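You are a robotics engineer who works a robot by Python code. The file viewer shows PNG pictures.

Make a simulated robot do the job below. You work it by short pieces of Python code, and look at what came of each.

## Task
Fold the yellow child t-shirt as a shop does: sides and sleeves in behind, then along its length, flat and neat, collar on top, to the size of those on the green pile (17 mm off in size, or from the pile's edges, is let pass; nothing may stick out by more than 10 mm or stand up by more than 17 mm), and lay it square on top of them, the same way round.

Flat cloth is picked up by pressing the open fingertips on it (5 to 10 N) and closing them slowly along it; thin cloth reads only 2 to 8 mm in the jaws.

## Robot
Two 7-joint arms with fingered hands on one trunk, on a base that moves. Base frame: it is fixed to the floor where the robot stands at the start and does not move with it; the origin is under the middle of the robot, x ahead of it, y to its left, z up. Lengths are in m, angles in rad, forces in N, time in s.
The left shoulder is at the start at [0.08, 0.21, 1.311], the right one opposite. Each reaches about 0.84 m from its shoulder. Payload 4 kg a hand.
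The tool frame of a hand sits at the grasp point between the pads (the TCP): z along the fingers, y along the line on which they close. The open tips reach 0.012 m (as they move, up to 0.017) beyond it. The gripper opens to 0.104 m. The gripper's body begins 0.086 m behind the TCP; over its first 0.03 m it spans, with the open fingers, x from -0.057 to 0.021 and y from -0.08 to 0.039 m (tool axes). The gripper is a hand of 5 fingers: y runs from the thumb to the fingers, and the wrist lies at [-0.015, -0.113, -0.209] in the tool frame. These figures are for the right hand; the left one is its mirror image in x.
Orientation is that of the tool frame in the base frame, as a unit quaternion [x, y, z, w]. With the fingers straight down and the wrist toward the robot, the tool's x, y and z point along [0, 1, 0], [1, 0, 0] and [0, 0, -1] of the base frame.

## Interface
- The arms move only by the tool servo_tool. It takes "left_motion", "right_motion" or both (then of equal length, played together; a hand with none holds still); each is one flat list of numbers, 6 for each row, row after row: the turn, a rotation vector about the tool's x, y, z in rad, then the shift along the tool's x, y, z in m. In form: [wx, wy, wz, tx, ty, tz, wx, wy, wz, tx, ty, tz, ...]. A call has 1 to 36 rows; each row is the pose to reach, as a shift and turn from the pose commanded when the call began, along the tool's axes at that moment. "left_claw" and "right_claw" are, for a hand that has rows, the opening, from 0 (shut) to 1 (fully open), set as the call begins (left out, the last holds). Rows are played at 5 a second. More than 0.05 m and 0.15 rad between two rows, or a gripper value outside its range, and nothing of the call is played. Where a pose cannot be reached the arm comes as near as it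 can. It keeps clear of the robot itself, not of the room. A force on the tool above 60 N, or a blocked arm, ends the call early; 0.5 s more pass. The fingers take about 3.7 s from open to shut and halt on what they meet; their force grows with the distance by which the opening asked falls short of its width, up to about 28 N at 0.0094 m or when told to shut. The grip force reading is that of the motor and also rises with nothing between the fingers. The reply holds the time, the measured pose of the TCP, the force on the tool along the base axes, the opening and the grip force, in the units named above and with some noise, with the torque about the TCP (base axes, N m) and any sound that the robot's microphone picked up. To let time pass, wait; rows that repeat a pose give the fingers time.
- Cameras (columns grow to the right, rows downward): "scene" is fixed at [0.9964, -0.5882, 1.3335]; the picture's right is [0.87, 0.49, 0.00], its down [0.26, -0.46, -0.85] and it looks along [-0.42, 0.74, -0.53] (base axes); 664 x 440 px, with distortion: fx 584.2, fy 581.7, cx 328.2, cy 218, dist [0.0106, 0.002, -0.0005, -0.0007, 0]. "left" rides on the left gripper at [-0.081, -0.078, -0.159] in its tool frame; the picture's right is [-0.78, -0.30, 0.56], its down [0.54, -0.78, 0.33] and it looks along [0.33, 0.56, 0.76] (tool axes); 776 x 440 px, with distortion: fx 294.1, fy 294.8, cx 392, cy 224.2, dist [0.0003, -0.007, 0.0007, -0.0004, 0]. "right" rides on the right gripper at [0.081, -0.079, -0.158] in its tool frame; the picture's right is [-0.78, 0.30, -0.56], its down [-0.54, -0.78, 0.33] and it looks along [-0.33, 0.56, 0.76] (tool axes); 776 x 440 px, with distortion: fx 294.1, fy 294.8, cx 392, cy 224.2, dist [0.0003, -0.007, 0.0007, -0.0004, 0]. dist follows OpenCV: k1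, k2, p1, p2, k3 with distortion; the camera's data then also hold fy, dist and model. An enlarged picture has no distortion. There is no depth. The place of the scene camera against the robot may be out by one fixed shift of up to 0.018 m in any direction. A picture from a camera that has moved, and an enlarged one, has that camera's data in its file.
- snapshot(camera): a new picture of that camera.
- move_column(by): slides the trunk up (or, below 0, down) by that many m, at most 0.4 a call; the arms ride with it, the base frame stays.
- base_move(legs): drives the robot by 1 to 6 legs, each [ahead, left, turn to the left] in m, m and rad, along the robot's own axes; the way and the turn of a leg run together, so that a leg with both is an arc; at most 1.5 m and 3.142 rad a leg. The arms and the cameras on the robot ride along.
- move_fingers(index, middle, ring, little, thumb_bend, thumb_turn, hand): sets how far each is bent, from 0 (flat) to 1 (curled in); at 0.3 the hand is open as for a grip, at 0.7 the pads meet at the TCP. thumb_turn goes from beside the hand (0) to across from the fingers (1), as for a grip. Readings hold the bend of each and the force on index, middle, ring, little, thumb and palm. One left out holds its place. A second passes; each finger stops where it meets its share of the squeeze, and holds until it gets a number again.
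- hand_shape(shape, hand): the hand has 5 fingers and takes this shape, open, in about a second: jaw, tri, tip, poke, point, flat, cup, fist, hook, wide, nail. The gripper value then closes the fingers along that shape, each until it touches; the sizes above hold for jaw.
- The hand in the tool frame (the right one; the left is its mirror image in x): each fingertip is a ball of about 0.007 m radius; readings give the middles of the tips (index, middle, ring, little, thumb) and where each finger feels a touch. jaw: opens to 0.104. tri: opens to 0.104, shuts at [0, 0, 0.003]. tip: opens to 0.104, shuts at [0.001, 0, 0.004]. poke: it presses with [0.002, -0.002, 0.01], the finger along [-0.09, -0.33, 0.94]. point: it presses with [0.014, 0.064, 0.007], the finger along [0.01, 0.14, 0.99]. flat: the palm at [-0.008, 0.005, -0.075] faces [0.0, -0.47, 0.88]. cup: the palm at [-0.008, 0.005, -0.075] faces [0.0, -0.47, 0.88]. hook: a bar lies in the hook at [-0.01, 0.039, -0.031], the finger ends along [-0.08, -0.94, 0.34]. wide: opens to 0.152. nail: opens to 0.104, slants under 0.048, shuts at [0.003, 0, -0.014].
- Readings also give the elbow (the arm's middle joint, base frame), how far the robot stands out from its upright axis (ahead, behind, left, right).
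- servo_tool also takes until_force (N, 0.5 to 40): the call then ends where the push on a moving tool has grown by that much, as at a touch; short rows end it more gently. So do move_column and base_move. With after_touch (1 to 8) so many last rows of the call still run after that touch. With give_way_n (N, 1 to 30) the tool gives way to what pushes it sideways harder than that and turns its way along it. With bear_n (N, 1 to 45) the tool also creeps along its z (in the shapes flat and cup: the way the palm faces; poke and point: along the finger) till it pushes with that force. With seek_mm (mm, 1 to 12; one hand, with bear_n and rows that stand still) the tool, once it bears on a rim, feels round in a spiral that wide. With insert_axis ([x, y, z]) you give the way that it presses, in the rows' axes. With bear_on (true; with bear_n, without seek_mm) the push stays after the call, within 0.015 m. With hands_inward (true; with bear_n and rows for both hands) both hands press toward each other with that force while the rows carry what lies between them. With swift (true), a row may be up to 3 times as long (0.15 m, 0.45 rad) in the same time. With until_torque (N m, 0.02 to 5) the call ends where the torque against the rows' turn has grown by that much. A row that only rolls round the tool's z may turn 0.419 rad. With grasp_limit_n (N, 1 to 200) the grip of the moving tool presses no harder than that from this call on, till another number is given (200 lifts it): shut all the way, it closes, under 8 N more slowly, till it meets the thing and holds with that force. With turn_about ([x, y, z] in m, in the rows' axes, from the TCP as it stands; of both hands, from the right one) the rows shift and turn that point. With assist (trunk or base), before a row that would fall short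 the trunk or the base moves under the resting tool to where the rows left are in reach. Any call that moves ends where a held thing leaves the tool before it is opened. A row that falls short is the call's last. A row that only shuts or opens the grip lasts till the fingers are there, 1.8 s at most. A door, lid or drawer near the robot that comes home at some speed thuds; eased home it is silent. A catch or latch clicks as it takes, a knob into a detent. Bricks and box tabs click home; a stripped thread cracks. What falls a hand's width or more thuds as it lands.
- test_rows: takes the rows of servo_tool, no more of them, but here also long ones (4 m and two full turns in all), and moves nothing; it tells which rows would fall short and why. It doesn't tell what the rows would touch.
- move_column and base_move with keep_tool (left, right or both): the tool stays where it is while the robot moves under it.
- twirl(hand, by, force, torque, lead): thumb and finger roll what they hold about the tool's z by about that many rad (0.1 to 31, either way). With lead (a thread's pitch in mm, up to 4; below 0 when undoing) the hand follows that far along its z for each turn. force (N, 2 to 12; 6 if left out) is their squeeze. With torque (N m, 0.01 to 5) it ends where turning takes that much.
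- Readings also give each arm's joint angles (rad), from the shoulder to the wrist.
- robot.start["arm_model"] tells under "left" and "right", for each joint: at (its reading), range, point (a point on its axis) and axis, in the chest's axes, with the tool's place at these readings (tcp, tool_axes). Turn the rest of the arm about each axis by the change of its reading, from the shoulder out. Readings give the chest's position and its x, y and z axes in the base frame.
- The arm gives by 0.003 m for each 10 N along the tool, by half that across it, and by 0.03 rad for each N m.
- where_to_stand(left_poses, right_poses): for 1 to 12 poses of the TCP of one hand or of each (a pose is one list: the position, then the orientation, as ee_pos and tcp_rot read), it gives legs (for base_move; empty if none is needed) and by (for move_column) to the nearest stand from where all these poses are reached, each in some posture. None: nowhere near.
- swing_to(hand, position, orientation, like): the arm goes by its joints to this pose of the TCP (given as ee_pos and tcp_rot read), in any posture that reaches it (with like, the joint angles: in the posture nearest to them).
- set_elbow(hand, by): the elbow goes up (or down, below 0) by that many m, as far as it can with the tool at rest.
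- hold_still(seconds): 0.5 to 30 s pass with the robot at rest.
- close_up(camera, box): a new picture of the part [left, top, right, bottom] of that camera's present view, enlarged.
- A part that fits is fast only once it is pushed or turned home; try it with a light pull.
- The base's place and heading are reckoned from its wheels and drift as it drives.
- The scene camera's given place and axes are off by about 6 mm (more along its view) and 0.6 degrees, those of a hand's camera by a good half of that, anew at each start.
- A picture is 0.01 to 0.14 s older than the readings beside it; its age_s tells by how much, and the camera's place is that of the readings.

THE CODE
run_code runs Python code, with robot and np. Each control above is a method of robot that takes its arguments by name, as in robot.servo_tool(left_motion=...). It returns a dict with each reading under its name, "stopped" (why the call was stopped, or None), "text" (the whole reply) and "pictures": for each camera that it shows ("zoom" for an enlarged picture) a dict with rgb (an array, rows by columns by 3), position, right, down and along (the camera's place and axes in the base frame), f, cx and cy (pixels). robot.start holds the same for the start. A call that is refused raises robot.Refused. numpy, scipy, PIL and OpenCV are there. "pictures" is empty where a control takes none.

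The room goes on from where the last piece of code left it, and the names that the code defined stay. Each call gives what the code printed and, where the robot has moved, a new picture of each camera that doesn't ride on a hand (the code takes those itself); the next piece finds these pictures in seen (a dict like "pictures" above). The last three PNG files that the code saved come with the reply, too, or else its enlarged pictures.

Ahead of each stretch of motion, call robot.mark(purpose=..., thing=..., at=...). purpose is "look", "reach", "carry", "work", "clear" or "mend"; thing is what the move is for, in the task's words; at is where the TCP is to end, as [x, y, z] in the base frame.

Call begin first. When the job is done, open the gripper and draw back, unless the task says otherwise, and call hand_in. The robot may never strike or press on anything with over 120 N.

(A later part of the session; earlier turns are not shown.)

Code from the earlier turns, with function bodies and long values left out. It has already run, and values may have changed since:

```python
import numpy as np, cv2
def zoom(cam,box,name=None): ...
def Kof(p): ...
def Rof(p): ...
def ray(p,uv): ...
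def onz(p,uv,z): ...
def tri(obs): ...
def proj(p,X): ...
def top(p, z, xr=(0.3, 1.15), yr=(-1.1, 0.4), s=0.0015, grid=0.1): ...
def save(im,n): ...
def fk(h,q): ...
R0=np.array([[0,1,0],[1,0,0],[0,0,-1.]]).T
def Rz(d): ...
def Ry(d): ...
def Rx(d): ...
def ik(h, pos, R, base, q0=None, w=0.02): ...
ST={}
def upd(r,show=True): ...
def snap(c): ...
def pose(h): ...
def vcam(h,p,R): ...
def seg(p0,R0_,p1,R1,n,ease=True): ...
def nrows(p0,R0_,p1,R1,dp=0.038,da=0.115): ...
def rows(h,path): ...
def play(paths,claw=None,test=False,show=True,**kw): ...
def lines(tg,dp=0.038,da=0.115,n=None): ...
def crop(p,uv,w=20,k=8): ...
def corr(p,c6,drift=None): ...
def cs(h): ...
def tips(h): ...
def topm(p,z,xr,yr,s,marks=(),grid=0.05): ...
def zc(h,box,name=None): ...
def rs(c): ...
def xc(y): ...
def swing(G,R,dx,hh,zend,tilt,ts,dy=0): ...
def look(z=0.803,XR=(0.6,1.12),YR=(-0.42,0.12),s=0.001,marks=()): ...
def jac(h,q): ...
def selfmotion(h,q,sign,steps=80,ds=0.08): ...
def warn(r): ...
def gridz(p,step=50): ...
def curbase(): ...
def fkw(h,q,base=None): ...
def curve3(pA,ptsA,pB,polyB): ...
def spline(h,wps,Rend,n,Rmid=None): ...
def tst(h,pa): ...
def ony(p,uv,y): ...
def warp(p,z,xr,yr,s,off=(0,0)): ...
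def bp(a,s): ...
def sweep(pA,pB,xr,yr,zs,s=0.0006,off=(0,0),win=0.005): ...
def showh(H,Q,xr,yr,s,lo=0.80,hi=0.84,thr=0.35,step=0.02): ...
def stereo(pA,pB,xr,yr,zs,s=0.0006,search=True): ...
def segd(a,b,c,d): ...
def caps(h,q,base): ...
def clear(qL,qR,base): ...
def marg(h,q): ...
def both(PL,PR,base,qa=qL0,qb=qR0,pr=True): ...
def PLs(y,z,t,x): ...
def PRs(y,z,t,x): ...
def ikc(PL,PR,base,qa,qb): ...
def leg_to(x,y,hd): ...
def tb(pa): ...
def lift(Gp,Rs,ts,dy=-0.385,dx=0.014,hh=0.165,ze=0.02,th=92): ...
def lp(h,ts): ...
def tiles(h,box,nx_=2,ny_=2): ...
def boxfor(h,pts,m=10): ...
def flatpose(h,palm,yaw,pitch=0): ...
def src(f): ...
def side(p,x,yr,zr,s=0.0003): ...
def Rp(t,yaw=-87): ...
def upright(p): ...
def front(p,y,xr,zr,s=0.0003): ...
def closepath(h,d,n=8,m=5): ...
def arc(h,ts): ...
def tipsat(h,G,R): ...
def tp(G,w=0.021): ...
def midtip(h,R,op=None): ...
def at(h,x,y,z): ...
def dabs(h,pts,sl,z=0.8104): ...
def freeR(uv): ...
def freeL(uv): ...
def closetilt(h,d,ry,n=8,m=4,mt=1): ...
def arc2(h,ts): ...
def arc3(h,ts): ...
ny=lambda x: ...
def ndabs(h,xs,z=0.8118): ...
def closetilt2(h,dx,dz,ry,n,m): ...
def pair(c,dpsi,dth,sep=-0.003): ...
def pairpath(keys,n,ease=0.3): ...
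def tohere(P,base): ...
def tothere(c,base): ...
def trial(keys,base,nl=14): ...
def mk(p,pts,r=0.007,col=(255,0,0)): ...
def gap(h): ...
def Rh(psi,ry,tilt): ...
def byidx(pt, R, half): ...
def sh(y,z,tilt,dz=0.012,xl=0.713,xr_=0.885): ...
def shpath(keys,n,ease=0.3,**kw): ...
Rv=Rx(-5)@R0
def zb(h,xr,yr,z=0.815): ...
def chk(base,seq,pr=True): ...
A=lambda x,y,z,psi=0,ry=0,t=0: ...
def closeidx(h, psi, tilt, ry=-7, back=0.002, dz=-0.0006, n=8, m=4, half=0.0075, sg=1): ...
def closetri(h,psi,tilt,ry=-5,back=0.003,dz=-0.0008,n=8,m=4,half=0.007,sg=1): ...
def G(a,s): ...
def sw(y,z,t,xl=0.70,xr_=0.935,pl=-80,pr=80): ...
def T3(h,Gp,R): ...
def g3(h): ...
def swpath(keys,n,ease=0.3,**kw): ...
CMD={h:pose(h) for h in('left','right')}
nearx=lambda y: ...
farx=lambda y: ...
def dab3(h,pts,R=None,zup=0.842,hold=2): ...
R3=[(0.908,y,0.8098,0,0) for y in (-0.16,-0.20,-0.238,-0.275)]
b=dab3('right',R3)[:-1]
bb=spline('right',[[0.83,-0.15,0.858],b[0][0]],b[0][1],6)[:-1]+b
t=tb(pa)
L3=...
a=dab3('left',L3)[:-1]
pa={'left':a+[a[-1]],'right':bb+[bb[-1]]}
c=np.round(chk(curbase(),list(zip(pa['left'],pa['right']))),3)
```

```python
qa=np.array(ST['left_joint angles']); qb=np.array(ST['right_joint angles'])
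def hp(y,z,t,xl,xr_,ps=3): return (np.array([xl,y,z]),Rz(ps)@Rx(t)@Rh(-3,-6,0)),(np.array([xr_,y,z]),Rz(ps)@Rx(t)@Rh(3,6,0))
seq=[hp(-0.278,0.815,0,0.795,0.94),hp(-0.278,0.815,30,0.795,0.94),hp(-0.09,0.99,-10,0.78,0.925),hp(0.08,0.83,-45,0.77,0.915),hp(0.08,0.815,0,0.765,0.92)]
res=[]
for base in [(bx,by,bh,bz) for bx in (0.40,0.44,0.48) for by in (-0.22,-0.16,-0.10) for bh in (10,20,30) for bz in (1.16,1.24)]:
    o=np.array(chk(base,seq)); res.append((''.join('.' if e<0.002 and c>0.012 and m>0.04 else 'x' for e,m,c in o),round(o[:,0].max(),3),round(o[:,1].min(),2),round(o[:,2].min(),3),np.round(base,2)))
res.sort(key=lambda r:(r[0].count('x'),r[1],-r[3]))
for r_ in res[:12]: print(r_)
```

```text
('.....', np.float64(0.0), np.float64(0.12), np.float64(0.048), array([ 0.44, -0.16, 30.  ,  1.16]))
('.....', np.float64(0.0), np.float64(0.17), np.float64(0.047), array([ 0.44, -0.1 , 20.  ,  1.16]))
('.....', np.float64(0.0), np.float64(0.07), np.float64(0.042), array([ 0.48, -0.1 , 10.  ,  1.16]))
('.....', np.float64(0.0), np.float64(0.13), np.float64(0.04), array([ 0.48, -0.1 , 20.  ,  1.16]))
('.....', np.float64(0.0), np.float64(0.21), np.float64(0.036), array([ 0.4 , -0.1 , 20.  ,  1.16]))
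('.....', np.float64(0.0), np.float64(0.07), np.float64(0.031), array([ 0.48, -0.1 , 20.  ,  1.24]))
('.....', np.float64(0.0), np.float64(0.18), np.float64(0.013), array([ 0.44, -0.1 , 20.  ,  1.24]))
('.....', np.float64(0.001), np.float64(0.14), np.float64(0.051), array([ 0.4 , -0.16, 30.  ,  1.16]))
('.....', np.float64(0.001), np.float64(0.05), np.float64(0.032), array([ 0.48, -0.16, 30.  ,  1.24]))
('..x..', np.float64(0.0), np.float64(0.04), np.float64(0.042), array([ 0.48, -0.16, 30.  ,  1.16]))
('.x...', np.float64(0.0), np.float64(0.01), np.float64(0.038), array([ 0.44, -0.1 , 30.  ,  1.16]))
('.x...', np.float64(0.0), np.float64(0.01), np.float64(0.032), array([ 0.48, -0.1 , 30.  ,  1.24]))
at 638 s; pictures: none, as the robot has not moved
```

```python
robot.mark(purpose='reach',thing='yellow t-shirt hem corners',at=[0.945,-0.272,0.815])
pl,Rl=CMD['left']; pr,Rr=CMD['right']
pa={'left':spline('left',[pl+np.array([-0.002,0,0.035]),[0.81,-0.015,0.94],[0.73,0.0,1.0]],Rv,9),'right':spline('right',[pr+np.array([0.002,0,0.03]),[0.94,-0.29,0.90],[0.96,-0.30,0.93]],Rh(8,0,10),9)}
r=play(pa,claw={'left':0.35,'right':0.35},show=False)
xr=(0.74,0.98); yr=(-0.32,0.0)
ZA=zb('left',xr,yr,0.812)
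r=play(lines({'left':(np.array([0.73,-0.075,0.99]),Rv)},n=3),show=False)
ZB=zb('left',xr,yr,0.812)
H,Q,C=stereo(ZA,ZB,xr,yr,np.arange(0.796,0.85,0.001),s=0.0005)
save(np.hstack([showh(H,Q,xr,yr,0.0005,hi=0.85,step=0.02),top(ZA,0.812,xr,yr,0.0005,0.02)]),'a1.png')
save(zc('scene',[320,240,560,440])['rgb'],'a3.png')
```

```text
offset 0.0 [0.062 0.075 0.105 0.232 0.574 0.726 0.469 0.235 0.116 0.077 0.062] dv 0.21651831029509586
at 642 s; pictures: scene, a1.png, a3.png
```

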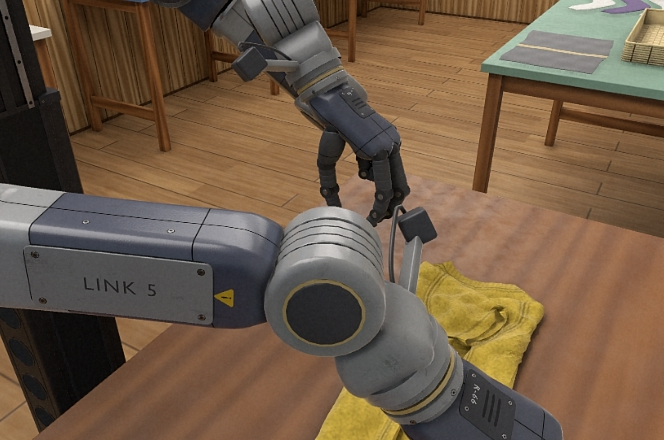

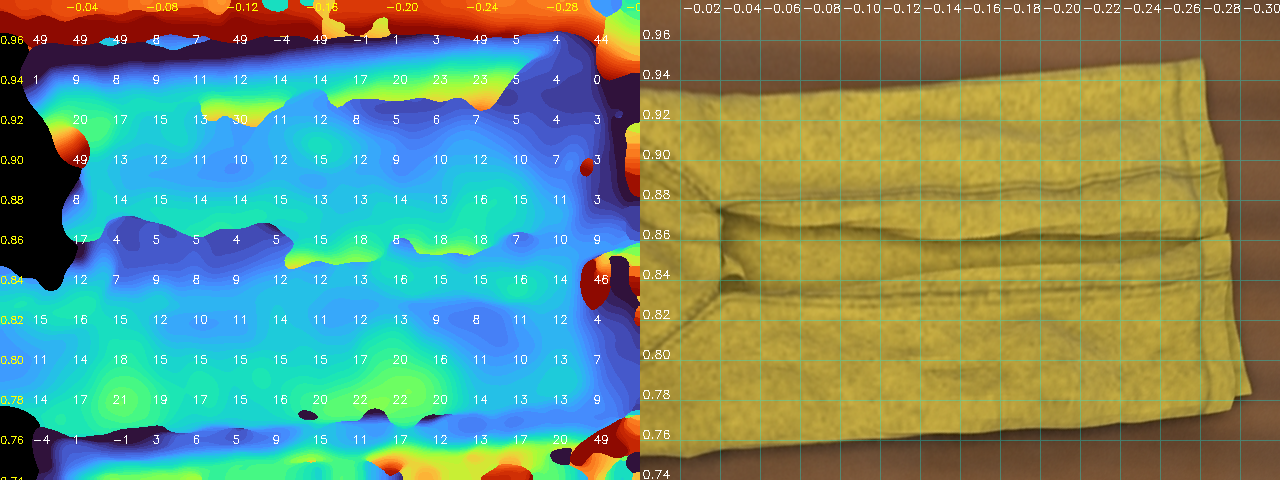

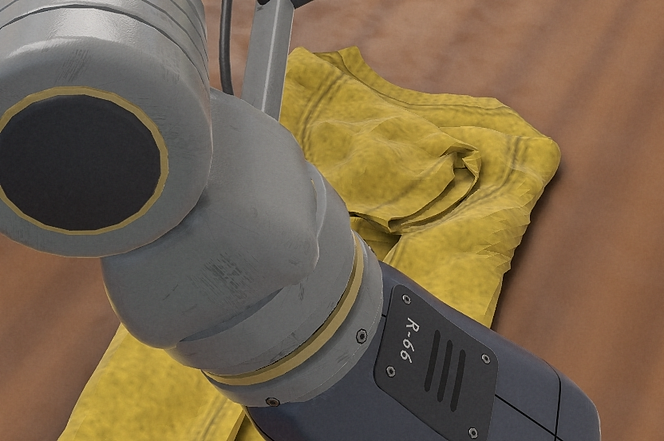

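```python
nearx=lambda y: np.interp(y,[-0.29,-0.25,-0.2,-0.15,-0.1,-0.05,0,0.05,0.09],[0.776,0.771,0.765,0.762,0.760,0.756,0.752,0.750,0.749])
L4=[(nearx(y)+0.003,y,0.8085,0,0) for y in (-0.125,-0.16,-0.195,-0.23)]
Rd=Rh(0,0,0)
a=dab3('left',L4,R=Rd,hold=3)
pa={'left':spline('left',[[0.75,-0.11,0.91],a[0][0]],a[0][1],6)[:-1]+a[:-1]}
robot.mark(purpose='work',thing='yellow t-shirt near fold',at=[float(v) for v in a[-1][0]])
r=play(pa,claw={'left':0.0},grasp_limit_n=6); warn(r); print(ST['left_mean force'],np.round(tips('left')[[0,1,4]],4))
save(zc('left',[320,170,540,390])['rgb'],'a1.png')
p,R=CMD['left']
r=play({'left':[(p+np.array([0,0,0.02]),R),(p+np.array([-0.002,0.005,0.055]),R),(p+np.array([-0.005,0.015,0.09]),R)]},claw={'left':0.35},show=False)
save(zc('left',[300,100,640,440])['rgb'],'a2.png'); save(zc('scene',[290,330,440,440])['rgb'],'a3.png')
```

```text
t 648.1 stopped: None
  left [0.7727, -0.2308, 0.8131] F [-1.1, -0.7, 2.7] open 0.0 grip 5.9 elbow [0.566, 0.072, 1.0] ff [0.1, 0.0, 0.0, 0.0, 0.0, 0.0]
  right [0.9603, -0.3001, 0.9286] F [0.4, 1.0, 0.0] open 0.0382 grip 0.0 elbow [0.591, -0.5129, 1.157] ff [0.0, 0.0, 0.0, 0.1, 0.1, 0.1]
   left off target [-0.0009 -0.0008  0.0006] 0.007
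[]
[-1.07, -0.78, 2.52] [[ 0.7744 -0.2401  0.8096]
 [ 0.7747 -0.221   0.8086]
 [ 0.7664 -0.2309  0.81  ]]
at 650 s; pictures: scene, a1.png, a2.png, a3.png
```

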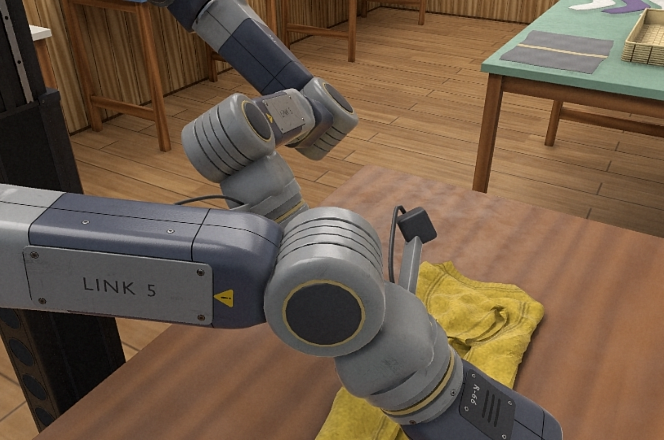

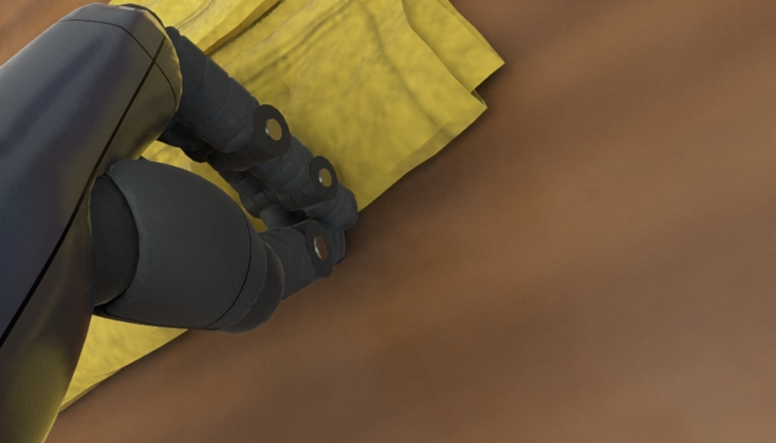

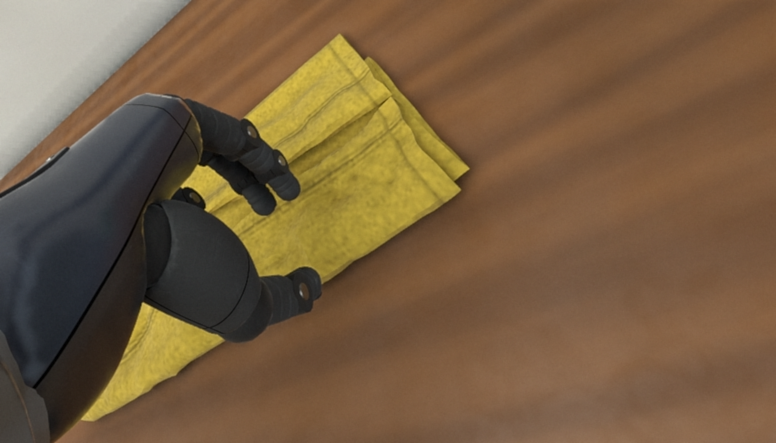

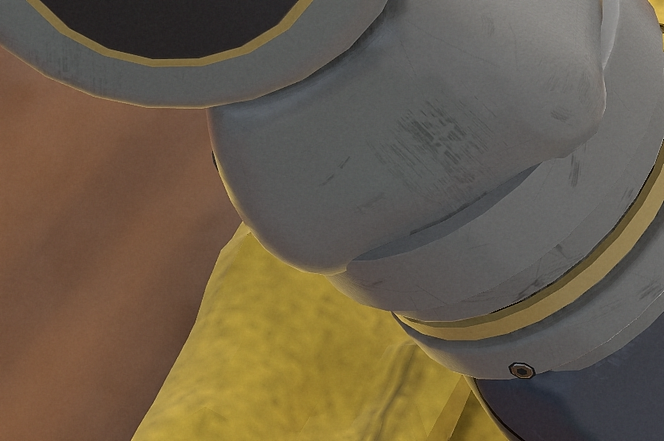

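```python
qa=np.array(ST['left_joint angles']); qb=np.array(ST['right_joint angles'])
def ep(c,psi,t,sep=0.146,toe=18,lean=5):
    # both hands close along the packet's length; psi = heading of the packet's nose-to-collar axis at pick-up
    M=Rz(psi)@Ry(t)
    return (np.array(c)+Rz(psi)@np.array([0,sep/2,0]),M@Rx(-lean)@Rz(-toe)@R0),(np.array(c)-Rz(psi)@np.array([0,sep/2,0]),M@Rx(lean)@Rz(toe)@R0)
seq=[ep((0.865,-0.285,0.815),94,0),ep((0.852,-0.09,0.99),94,10),ep((0.84,0.09,0.83),94,28),ep((0.84,0.09,0.815),94,0)]
print([np.round(s[0][0],3) for s in seq])
res=[]
for base in [(bx,by,bh,bz) for bx in (0.42,0.48) for by in (-0.45,-0.35,-0.25,-0.15) for bh in (30,45,60) for bz in (1.16,1.26)]:
    o=np.array(chk(base,seq)); res.append((''.join('.' if e<0.002 and c>0.005 and m>0.04 else 'x' for e,m,c in o),round(o[:,0].max(),3),round(o[:,1].min(),2),round(o[:,2].min(),3),np.round(base,2)))
res.sort(key=lambda r:(r[0].count('x'),r[1],-r[3]))
for r_ in res[:14]: print(r_)
```

```text
[array([ 0.792, -0.29 ,  0.815]), array([ 0.779, -0.095,  0.99 ]), array([0.767, 0.085, 0.83 ]), array([0.767, 0.085, 0.815])]
('....', np.float64(0.0), np.float64(0.06), np.float64(0.021), array([ 0.48, -0.25, 45.  ,  1.26]))
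('....', np.float64(0.0), np.float64(0.1), np.float64(0.017), array([ 0.48, -0.25, 45.  ,  1.16]))
('....', np.float64(0.001), np.float64(0.06), np.float64(0.019), array([ 0.48, -0.35, 60.  ,  1.26]))
('x...', np.float64(0.0), np.float64(0.01), np.float64(0.021), array([ 0.48, -0.35, 60.  ,  1.16]))
('x...', np.float64(0.0), np.float64(0.01), np.float64(0.02), array([ 0.48, -0.25, 60.  ,  1.26]))
('x...', np.float64(0.0), np.float64(0.01), np.float64(0.014), array([ 0.42, -0.25, 60.  ,  1.16]))
('x...', np.float64(0.0), np.float64(0.01), np.float64(0.005), array([ 0.48, -0.25, 60.  ,  1.16]))
('x...', np.float64(0.0), np.float64(0.19), np.float64(-0.004), array([ 0.42, -0.25, 45.  ,  1.16]))
('x...', np.float64(0.0), np.float64(0.12), np.float64(-0.013), array([ 0.48, -0.15, 30.  ,  1.16]))
('.x..', np.float64(0.001), np.float64(0.03), np.float64(0.02), array([ 0.48, -0.15, 30.  ,  1.26]))
('x...', np.float64(0.001), np.float64(0.05), np.float64(-0.022), array([ 0.42, -0.15, 30.  ,  1.16]))
('..x.', np.float64(0.002), np.float64(0.03), np.float64(0.006), array([ 0.48, -0.25, 30.  ,  1.16]))
('x...', np.float64(0.003), np.float64(0.01), np.float64(0.021), array([ 0.42, -0.25, 60.  ,  1.26]))
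('..x.', np.float64(0.003), np.float64(0.01), np.float64(0.017), array([ 0.42, -0.25, 45.  ,  1.26]))
at 650 s; pictures: none, as the robot has not moved
```

```python
b0=np.array(curbase()); b1=np.array([0.47,-0.25,45,1.21])
for PLx,PRx in [(CMD['left'],CMD['right']),(A(0.775,-0.265,0.90,30),A(0.955,-0.28,0.90,55))]:
    a,b=qa,qb; o=[]
    for t in np.linspace(0,1,6):
        a,b,e,m,c=ikc(PLx,PRx,tuple(b0+(b1-b0)*t),a,b); o.append((round(e,3),round(m,2),round(c,3)))
    print(np.array(o).tolist())
    qa2,qb2=a,b
    o=[]
    for s in seq:
        a,b,e,m,c=ikc(s[0],s[1],tuple(b1),a,b); o.append((round(e,3),round(m,2),round(c,3),clear(a,b,tuple(b1))))
    for k in o: print('   ',k)
```

```text
[[0.0, 0.54, 0.07], [0.0, 0.54, 0.088], [0.0, 0.54, 0.093], [0.0, 0.42, 0.049], [0.0, 0.31, 0.001], [0.0, 0.23, -0.026]]
    (np.float64(0.0), np.float64(0.01), np.float64(-0.086), ((np.float64(-0.086), 'wrist', 'upper'), (np.float64(0.024), 'Lfing')))
    (np.float64(0.0), np.float64(0.15), np.float64(0.021), ((np.float64(0.021), 'cam', 'cam'), (np.float64(0.155), 'Lupper')))
    (np.float64(0.0), np.float64(0.55), np.float64(0.021), ((np.float64(0.021), 'cam', 'cam'), (np.float64(0.024), 'Lfing')))
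    (np.float64(0.0), np.float64(0.27), np.float64(0.021), ((np.float64(0.021), 'cam', 'cam'), (np.float64(0.024), 'Rfing')))
[[0.0, 0.59, -0.016], [0.0, 0.48, 0.009], [0.0, 0.35, 0.023], [0.0, 0.25, 0.005], [0.0, 0.19, -0.048], [0.0, 0.14, -0.076]]
    (np.float64(0.0), np.float64(0.01), np.float64(-0.086), ((np.float64(-0.086), 'wrist', 'upper'), (np.float64(0.024), 'Lfing')))
    (np.float64(0.0), np.float64(0.15), np.float64(0.021), ((np.float64(0.021), 'cam', 'cam'), (np.float64(0.155), 'Lupper')))
    (np.float64(0.0), np.float64(0.55), np.float64(0.021), ((np.float64(0.021), 'cam', 'cam'), (np.float64(0.024), 'Lfing')))
    (np.float64(0.0), np.float64(0.27), np.float64(0.021), ((np.float64(0.021), 'cam', 'cam'), (np.float64(0.024), 'Rfing')))
at 650 s; pictures: none, as the robot has not moved
```

```python
def mp(cl,cr,t,ps=4): return (np.array(cl),Rz(ps)@Rx(t)@Rh(-90,0,0)),(np.array(cr),Rz(ps)@Rx(t)@Rh(90,0,0))
seq=[mp((0.792,-0.29,0.815),(0.938,-0.275,0.815),0),mp((0.78,-0.10,0.99),(0.926,-0.09,0.99),-10),mp((0.768,0.085,0.83),(0.914,0.09,0.83),-28),mp((0.768,0.12,0.85),(0.914,0.125,0.85),-20)]
res=[]
for base in [(bx,by,bh,bz) for bx in (0.36,0.42,0.48) for by in (-0.22,-0.15,-0.08) for bh in (0,12,24) for bz in (1.21,)]:
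    o=np.array(chk(base,seq)); res.append((''.join('.' if e<0.002 and c>0.005 and m>0.04 else 'x' for e,m,c in o),round(o[:,0].max(),3),round(o[:,1].min(),2),round(o[:,2].min(),3),np.round(base,2)))
res.sort(key=lambda r:(r[0].count('x'),r[1],-r[2]))
for r_ in res[:10]: print(r_)
```

```text
('....', np.float64(0.0), np.float64(0.61), np.float64(0.056), array([ 0.42, -0.08, 12.  ,  1.21]))
('....', np.float64(0.0), np.float64(0.45), np.float64(0.056), array([ 0.42, -0.15, 24.  ,  1.21]))
('....', np.float64(0.0), np.float64(0.43), np.float64(0.056), array([ 0.48, -0.08, 12.  ,  1.21]))
('....', np.float64(0.0), np.float64(0.41), np.float64(0.056), array([ 0.48, -0.15, 12.  ,  1.21]))
('....', np.float64(0.0), np.float64(0.39), np.float64(0.056), array([ 0.48, -0.22, 24.  ,  1.21]))
('....', np.float64(0.0), np.float64(0.34), np.float64(0.056), array([ 0.42, -0.08, 24.  ,  1.21]))
('....', np.float64(0.0), np.float64(0.32), np.float64(0.056), array([ 0.36, -0.08, 24.  ,  1.21]))
('....', np.float64(0.0), np.float64(0.28), np.float64(0.056), array([ 0.48, -0.15, 24.  ,  1.21]))
('....', np.float64(0.0), np.float64(0.24), np.float64(0.056), array([ 0.36, -0.15, 24.  ,  1.21]))
('....', np.float64(0.0), np.float64(0.24), np.float64(0.056), array([ 0.42, -0.08,  0.  ,  1.21]))
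at 650 s; pictures: none, as the robot has not moved
```

```python
b1=(0.42,-0.12,16,1.21)
print(np.round(chk(b1,[(CMD['left'],CMD['right'])]),3))
robot.mark(purpose='reach',thing='yellow t-shirt hem corners',at=[0.938,-0.275,0.815])
r=upd(robot.base_move(legs=[leg_to(0.42,-0.12,16)],keep_tool='both'),False); warn(r)
CMD={h:pose(h) for h in('left','right')}; print(curbase())
PLh,PRh=mp((0.792,-0.292,0.865),(0.938,-0.277,0.865),0)
pa=lines({'left':PLh,'right':PRh},n=13)
qa=np.array(ST['left_joint angles']); qb=np.array(ST['right_joint angles'])
c=np.round(chk(curbase(),list(zip(pa['left'],pa['right']))),3); print(c[:,2]); t=tb(pa); print(t)
if c[:,2].min()>0.012 and t.startswith('every'):
    r=play(pa,claw={'left':0.33,'right':0.33}); warn(r)
    ZL=zb('left',(0.76,0.85),(-0.33,-0.24),0.81); ZR=zb('right',(0.88,0.97),(-0.32,-0.22),0.81)
    save(ZL['rgb'],'a1.png'); save(ZR['rgb'],'a2.png')
    save(np.hstack([top(ZL,0.808,(0.75,0.87),(-0.34,-0.22),0.0003,0.02)[:400],top(ZR,0.806,(0.87,0.99),(-0.33,-0.21),0.0003,0.02)[:400]]),'a3.png')
```

```text
[[0.    0.44  0.034]]
[]
(0.4189, -0.1209, np.float64(15.870930925123805), 1.2105)
[0.038 0.036 0.038 0.044 0.056 0.069 0.065 0.063 0.061 0.059 0.058 0.057
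 0.056]
every row is in reach
left fingertips at the last pose, as now bent (base frame): [[0.785, -0.317, 0.861], [0.803, -0.317, 0.861], [0.816, -0.283, 0.921], [0.827, -0.281, 0.927], [0.79, -0.265, 0.862]]
right fingertips at the last pose, as now bent (base frame): [[0.927, -0.251, 0.861], [0.945, -0.251, 0.861], [0.963, -0.282, 0.92], [0.974, -0.282, 0.927], [0.94, -0.303, 0.862]]
t 656.7 stopped: None
  left [0.7917, -0.2921, 0.8649] F [-0.7, 0.0, 1.9] open 0.0343 grip 0.0 elbow [0.694, 0.104, 1.052] ff [0.1, 0.0, 0.0, 0.0, 0.0, 0.0]
  right [0.9381, -0.2768, 0.8649] F [-0.4, 1.1, 2.5] open 0.0328 grip 0.1 elbow [0.705, -0.543, 1.12] ff [0.0, 0.1, 0.1, 0.0, 0.0, 0.1]
   left off target [-0.0003 -0.0001 -0.0001] 0.004
   right off target [ 0.0001  0.0002 -0.0001] 0.002
[]
at 657 s; pictures: scene, a1.png, a2.png, a3.png
```

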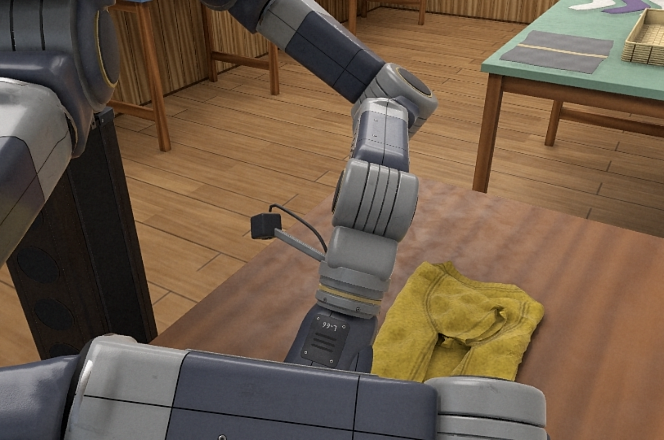

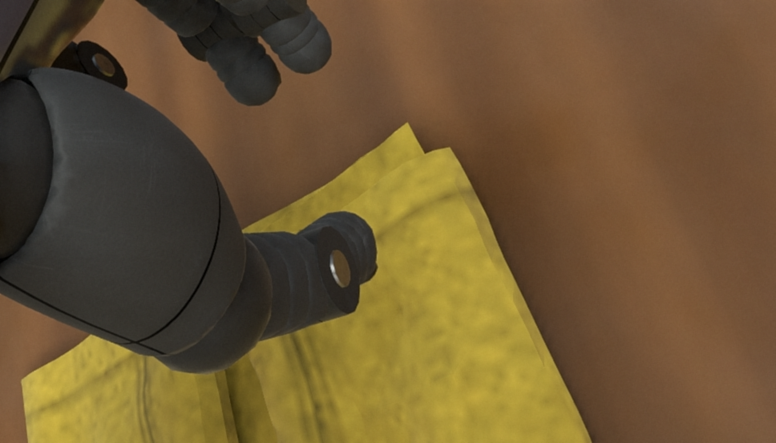

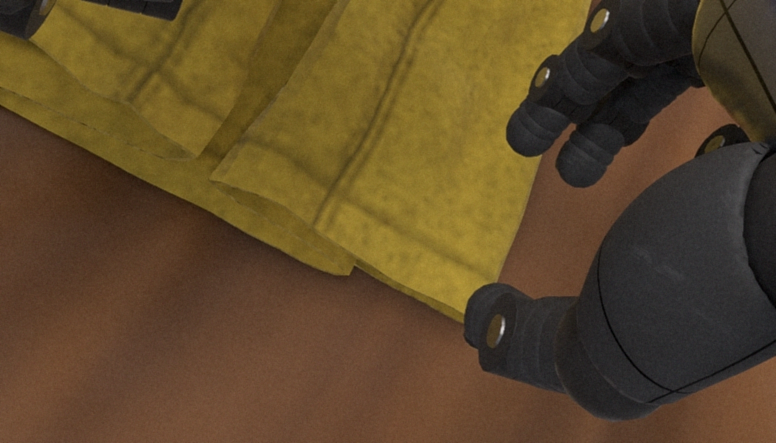

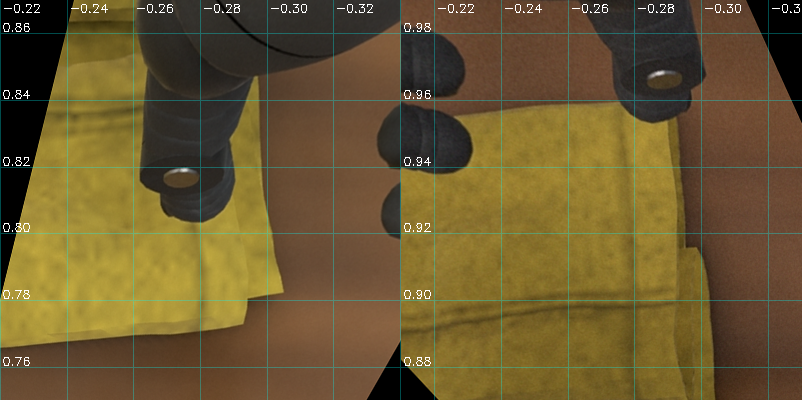

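```python
RaL=Rh(-88,1,0); RaR=Rh(92,-1,0)
TL=np.array([0.787,-0.268,0.8094]); GL=byidx(TL,RaL,-0.026)
IR=np.array([0.941,-0.268,0.8088]); GR=byidx(IR,RaR,0.024)
r=play(lines({'left':(GL,RaL),'right':(GR,RaR)},n=5))
print(np.round(tips('left')[[0,1,4]],4),np.round(tips('right')[[0,1,4]],4))
pa={'left':closetri('left',-88,0,ry=5,back=0.003,dz=-0.001,sg=-1),'right':closetri('right',92,0,ry=-5,back=0.003,dz=-0.001)}
r=play(pa,claw={'left':0.0,'right':0.0},grasp_limit_n=14)
print(g3('left'),g3('right'))
out={}
for h in ('left','right'):
    p,R=CMD[h]; out[h]=[(p+np.array([0,0.001,0.012]),R),(p+np.array([-0.0005,0.008,0.036]),R)]
robot.mark(purpose='work',thing='yellow t-shirt hem',at=[0.915,0.09,0.83])
r=play(out,show=False); print(g3('left'),g3('right'))
save(zc('left',[300,170,540,390])['rgb'],'a1.png'); save(zc('right',[60,60,460,400])['rgb'],'a2.png')
```

```text
t 658.2 stopped: None
  left [0.788, -0.2944, 0.8143] F [-0.8, 0.1, 6.5] open 0.0343 grip 0.0 elbow [0.683, 0.097, 1.036] ff [0.1, 0.0, 0.1, 0.0, 0.1, 0.0]
  right [0.941, -0.2919, 0.8132] F [-0.2, 2.0, 2.9] open 0.0328 grip 0.0 elbow [0.695, -0.537, 1.092] ff [0.0, 0.1, 0.0, 0.0, 0.0, 0.0]
   left off target [ 0.0001 -0.0004  0.0014] 0.009
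   right off target [-0.0008  0.0002  0.0008] 0.005
[[ 0.7795 -0.3193  0.8104]
 [ 0.7977 -0.3187  0.8102]
 [ 0.7871 -0.2689  0.812 ]] [[ 0.9307 -0.2683  0.8092]
 [ 0.9492 -0.2676  0.8098]
 [ 0.9422 -0.3165  0.8091]]
t 660.3 stopped: None
  left [0.7876, -0.2798, 0.814] F [-2.6, -3.1, 7.0] open 0.0 grip 13.9 elbow [0.688, 0.095, 1.0429] ff [0.1, 0.0, 0.1, 0.0, 0.0, 0.0]
  right [0.9413, -0.2789, 0.8134] F [-0.2, -1.3, 4.5] open 0.0 grip 14.4 elbow [0.694, -0.532, 1.081] ff [0.1, 0.1, 0.0, 0.0, 0.1, 0.0]
   left off target [ 0.0001 -0.0006  0.0007] 0.006
   right off target [ 0.001  -0.0006  0.0012] 0.004
[0.0162 0.0183 0.0146] [0.011  0.0105 0.0059]
[0.0163 0.0174 0.014 ] [0.0113 0.0108 0.0044]
at 662 s; pictures: scene, a1.png, a2.png
```

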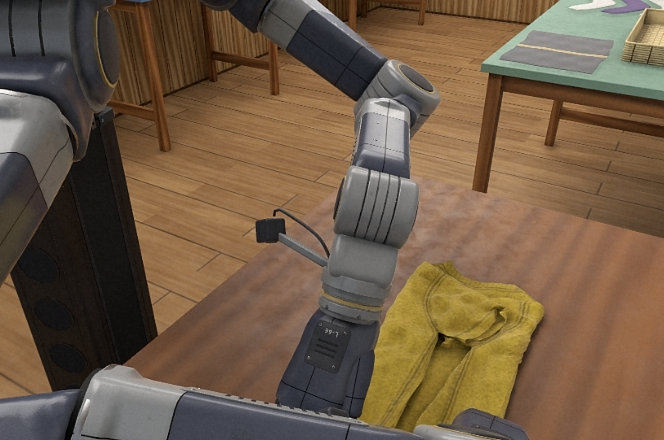

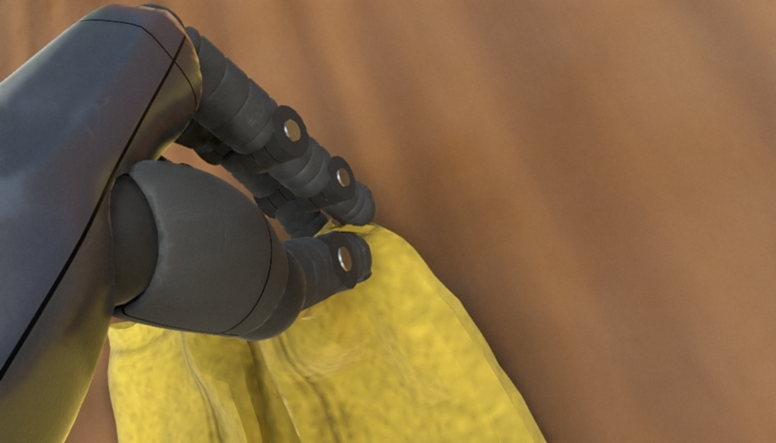

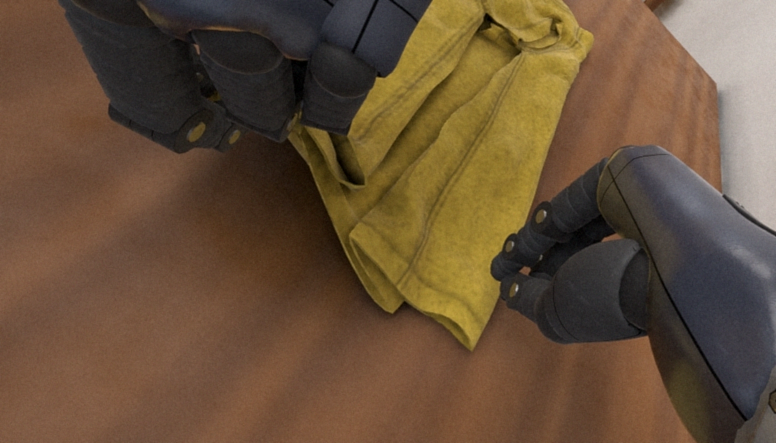

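```python
ZR=zb('right',(0.88,0.97),(-0.32,-0.22),0.81)
save(top(ZR,0.805,(0.87,0.99),(-0.33,-0.21),0.0003,0.02),'a3.png')
RaR=Rh(92,-2.5,0)
IR=np.array([0.938,-0.265,0.8082]); GR=byidx(IR,RaR,0.024)
p,R=CMD['right']
robot.mark(purpose='mend',thing='yellow t-shirt hem corner',at=[float(v) for v in GR])
pa={'right':seg(p,R,GR+np.array([0,0,0.025]),RaR,3)+[(GR+np.array([0,0,0.016]),RaR),(GR+np.array([0,0,0.006]),RaR),(GR,RaR),(GR,RaR),(GR,RaR)]}
r=play(pa,claw={'right':0.33}); print(ST['right_mean force'],np.round(tips('right')[[0,1,4]],4))
save(zc('right',[280,190,460,370])['rgb'],'a1.png')
```

```text
t 664.5 stopped: None
  left [0.7871, -0.2709, 0.8479] F [-0.1, -0.4, 0.4] open 0.0 grip 14.6 elbow [0.696, 0.107, 1.056] ff [0.0, 0.0, 0.0, 0.0, 0.0, 0.1]
  right [0.9386, -0.2892, 0.8132] F [-0.5, -0.7, 7.0] open 0.0339 grip 0.1 elbow [0.692, -0.537, 1.089] ff [0.1, 0.2, 0.0, 0.0, 5.3, 0.1]
   right off target [-0.0002 -0.0001  0.0021] 0.008
[-0.46, 0.14, 6.25] [[ 0.9302 -0.2658  0.81  ]
 [ 0.9472 -0.2645  0.8104]
 [ 0.9397 -0.3142  0.8096]]
at 665 s; pictures: scene, a3.png, a1.png
```

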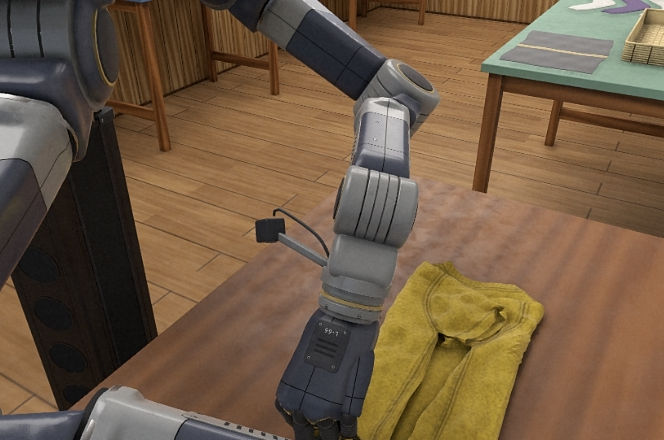

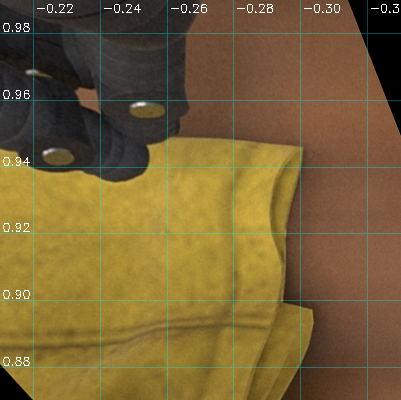

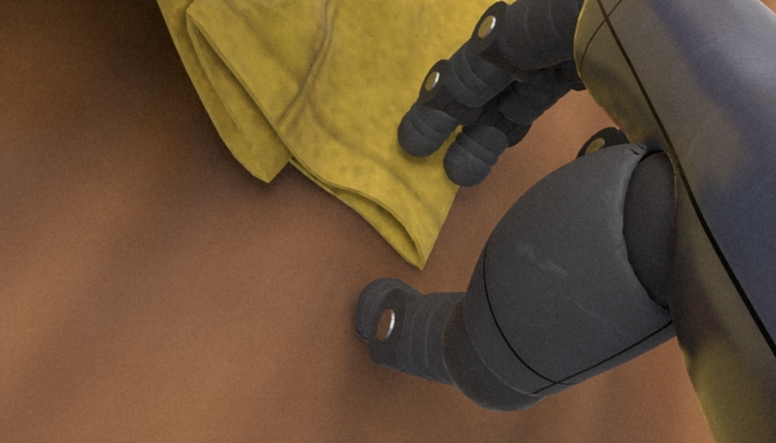

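```python
RaR=Rh(92,-1,0)
IR=np.array([0.931,-0.267,0.8072]); GR=byidx(IR,RaR,0.024)
p,R=CMD['right']
r=play({'right':[(p+np.array([-0.002,0,0.007]),R),(GR+np.array([0,0,0.008]),RaR),(GR,RaR),(GR,RaR)]},show=False); print(ST['right_force'],ST['right_finger forces'],np.round(tips('right')[[0,1,4]],4))
r=play({'right':closetri('right',92,0,ry=-6,back=0.006,dz=-0.0028)},claw={'right':0.0},grasp_limit_n=14)
print(g3('right'))
save(zc('right',[280,190,460,370])['rgb'],'a1.png')
p,R=CMD['right']
r=play({'right':[(p+np.array([0,0.001,0.012]),R),(p+np.array([0.003,0.008,0.036]),R)]},show=False); print(g3('left'),g3('right'))
save(zc('right',[60,60,460,400])['rgb'],'a2.png')
```

```text
[1.9, 0.1, 8.2] [0.0, 0.0, 0.1, 0.1, 3.4, 0.0] [[ 0.9231 -0.2673  0.809 ]
 [ 0.94   -0.2659  0.8095]
 [ 0.9329 -0.3156  0.8097]]
t 667.7 stopped: None
  left [0.7867, -0.271, 0.8481] F [-0.2, -0.3, 0.8] open 0.0 grip 14.2 elbow [0.696, 0.107, 1.056] ff [0.1, 0.0, 0.0, 0.0, 0.1, 0.0]
  right [0.9333, -0.2824, 0.8131] F [-1.1, -4.5, 16.6] open 0.0 grip 13.7 elbow [0.685, -0.535, 1.078] ff [0.0, 0.0, 0.1, 0.0, 14.7, 0.0]
   right off target [ 0.0013 -0.0024  0.0032] 0.013
[0.0116 0.0135 0.0073]
[0.0163 0.0174 0.014 ] [0.0108 0.0112 0.0058]
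at 670 s; pictures: scene, a1.png, a2.png
```

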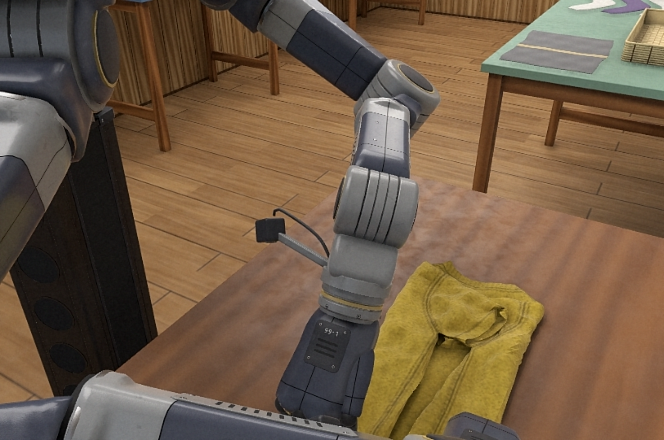

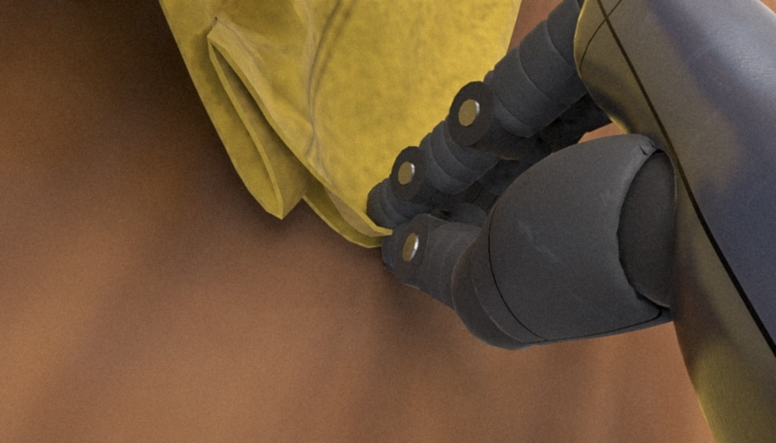

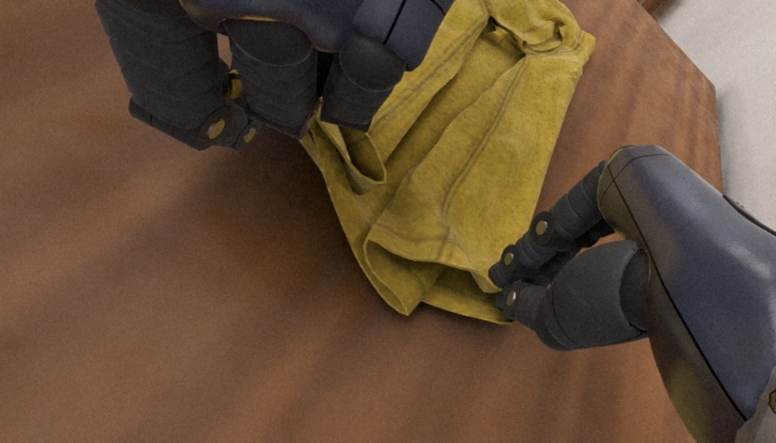

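```python
Z=zc('right',[240,200,440,360]); save(Z['rgb'],'a1.png')
SL=cs('left'); save(SL['rgb'],'a2.png'); print(ST['right_fingertips'])
```

```text
[[0.0105, -0.0015, 0.0021], [-0.008, -0.001, 0.0038], [-0.0246, -0.0046, -0.0652], [-0.0371, -0.0051, -0.0703], [0.0014, -0.0071, 0.0033]]
at 670 s; pictures: a1.png, a2.png
```

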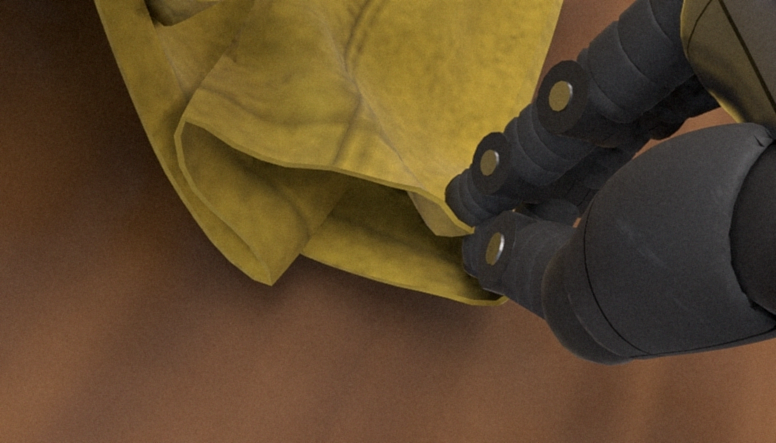

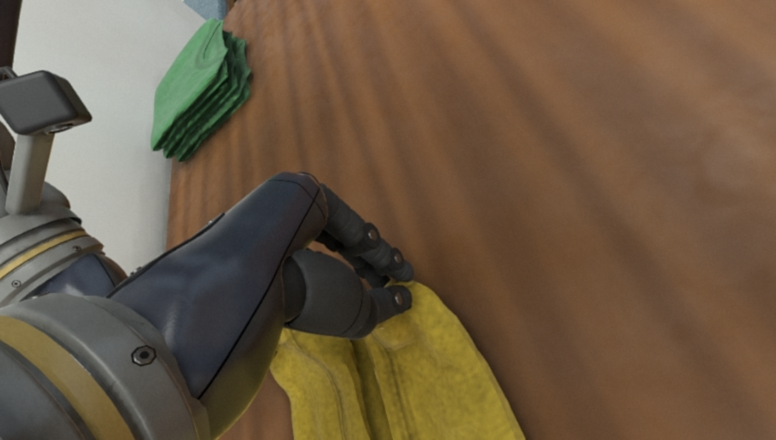

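```python
def hemarc(h,x1,y1,n=18,t1=-24):
    p,R=CMD[h]; ys=[-0.222,-0.125,-0.025,0.045,y1]; zs=[0.925,0.972,0.953,0.897,0.856]
    w=[[p[0]+(x1-p[0])*(y-p[1])/(y1-p[1]) if h=='left' else p[0]+0.008*min(1,(y-p[1])/0.1)+(x1-p[0]-0.008)*(y-p[1])/(y1-p[1]),y,z] for y,z in zip(ys,zs)]
    return spline(h,w,Rx(t1)@Rh(-86 if h=='left' else 94,0,0),n)
pa={'left':hemarc('left',0.768,0.066),'right':hemarc('right',0.924,0.066)}
print([round(float(np.linalg.norm(a[0]-b[0])),3) for a,b in zip(pa['left'],pa['right'])]); t=tb(pa); print(t)
if t.startswith('every'):
    robot.mark(purpose='work',thing='yellow t-shirt hem',at=[0.924,0.075,0.83])
    r=play(pa); warn(r); print(g3('left'),g3('right'))
    SL=cs('left'); SR=cs('right'); ZS=zc('scene',[340,230,570,420])
    save(SL['rgb'],'a1.png'); save(SR['rgb'],'a2.png'); save(ZS['rgb'],'a3.png')
```

```text
[0.149, 0.15, 0.151, 0.152, 0.153, 0.154, 0.155, 0.156, 0.157, 0.157, 0.156, 0.156, 0.156, 0.156, 0.156, 0.156, 0.156, 0.156]
every row is in reach
left fingertips at the last pose, as now bent (base frame): [[0.761, 0.062, 0.853], [0.779, 0.063, 0.853], [0.793, 0.099, 0.913], [0.805, 0.102, 0.918], [0.768, 0.076, 0.847]]
right fingertips at the last pose, as now bent (base frame): [[0.912, 0.063, 0.854], [0.93, 0.064, 0.853], [0.947, 0.09, 0.917], [0.959, 0.093, 0.921], [0.922, 0.059, 0.857]]
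t 675.2 stopped: None
  left [0.7698, 0.067, 0.8564] F [-2.3, -2.8, -0.6] open 0.0 grip 14.2 elbow [0.477, 0.273, 0.965] ff [0.0, 0.0, 0.0, 0.0, 0.1, 0.0]
  right [0.9222, 0.0666, 0.8563] F [0.6, 0.5, 0.9] open 0.0 grip 13.8 elbow [0.841, -0.226, 1.168] ff [0.0, 0.1, 0.0, 0.0, 0.1, 0.1]
   left off target [0.0018 0.001  0.0004] 0.007
   right off target [-0.0018  0.0006  0.0003] 0.006
[]
[0.0131 0.0171 0.012 ] [0.0102 0.0095 0.0039]
at 675 s; pictures: scene, a1.png, a2.png, a3.png
```

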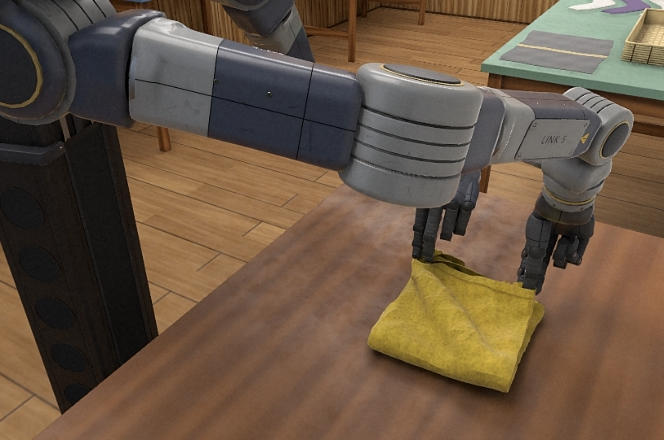

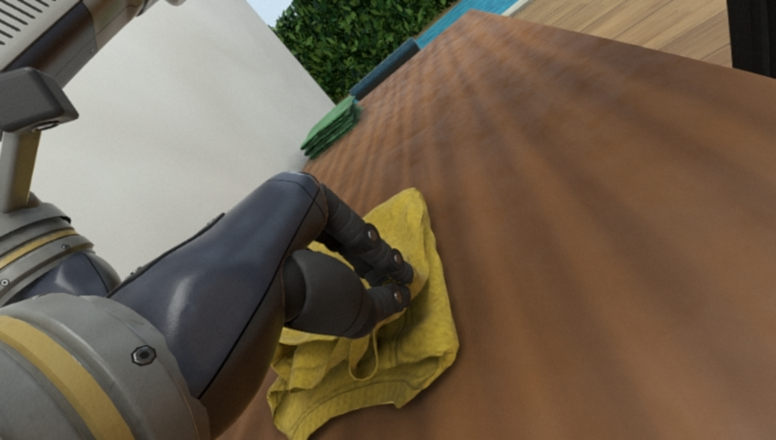

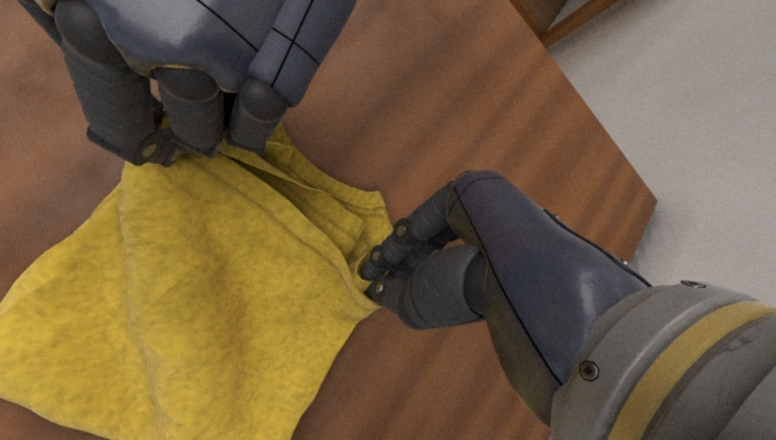

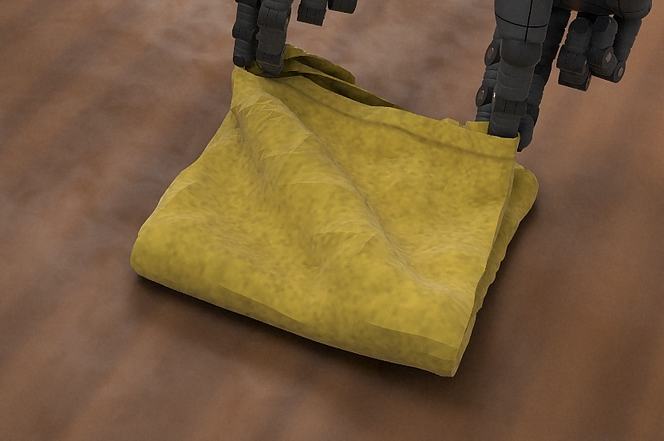

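```python
ZR=zc('right',[200,100,460,400]); ZL=zc('left',[250,170,490,440])
save(ZR['rgb'],'a1.png'); save(ZL['rgb'],'a2.png')
xr=(0.72,0.98); yr=(-0.14,0.15)
save(np.hstack([top(ZS,0.815,xr,yr,0.0005,0.02),top(ZL,0.815,xr,yr,0.0005,0.02)]),'a3.png')
print(np.round(tips('left')[[0,1,4]],3),np.round(tips('right')[[0,1,4]],3))
```

```text
[[0.762 0.064 0.854]
 [0.78  0.063 0.854]
 [0.768 0.075 0.849]] [[0.913 0.064 0.854]
 [0.93  0.065 0.853]
 [0.922 0.061 0.856]]
at 675 s; pictures: a1.png, a2.png, a3.png
```

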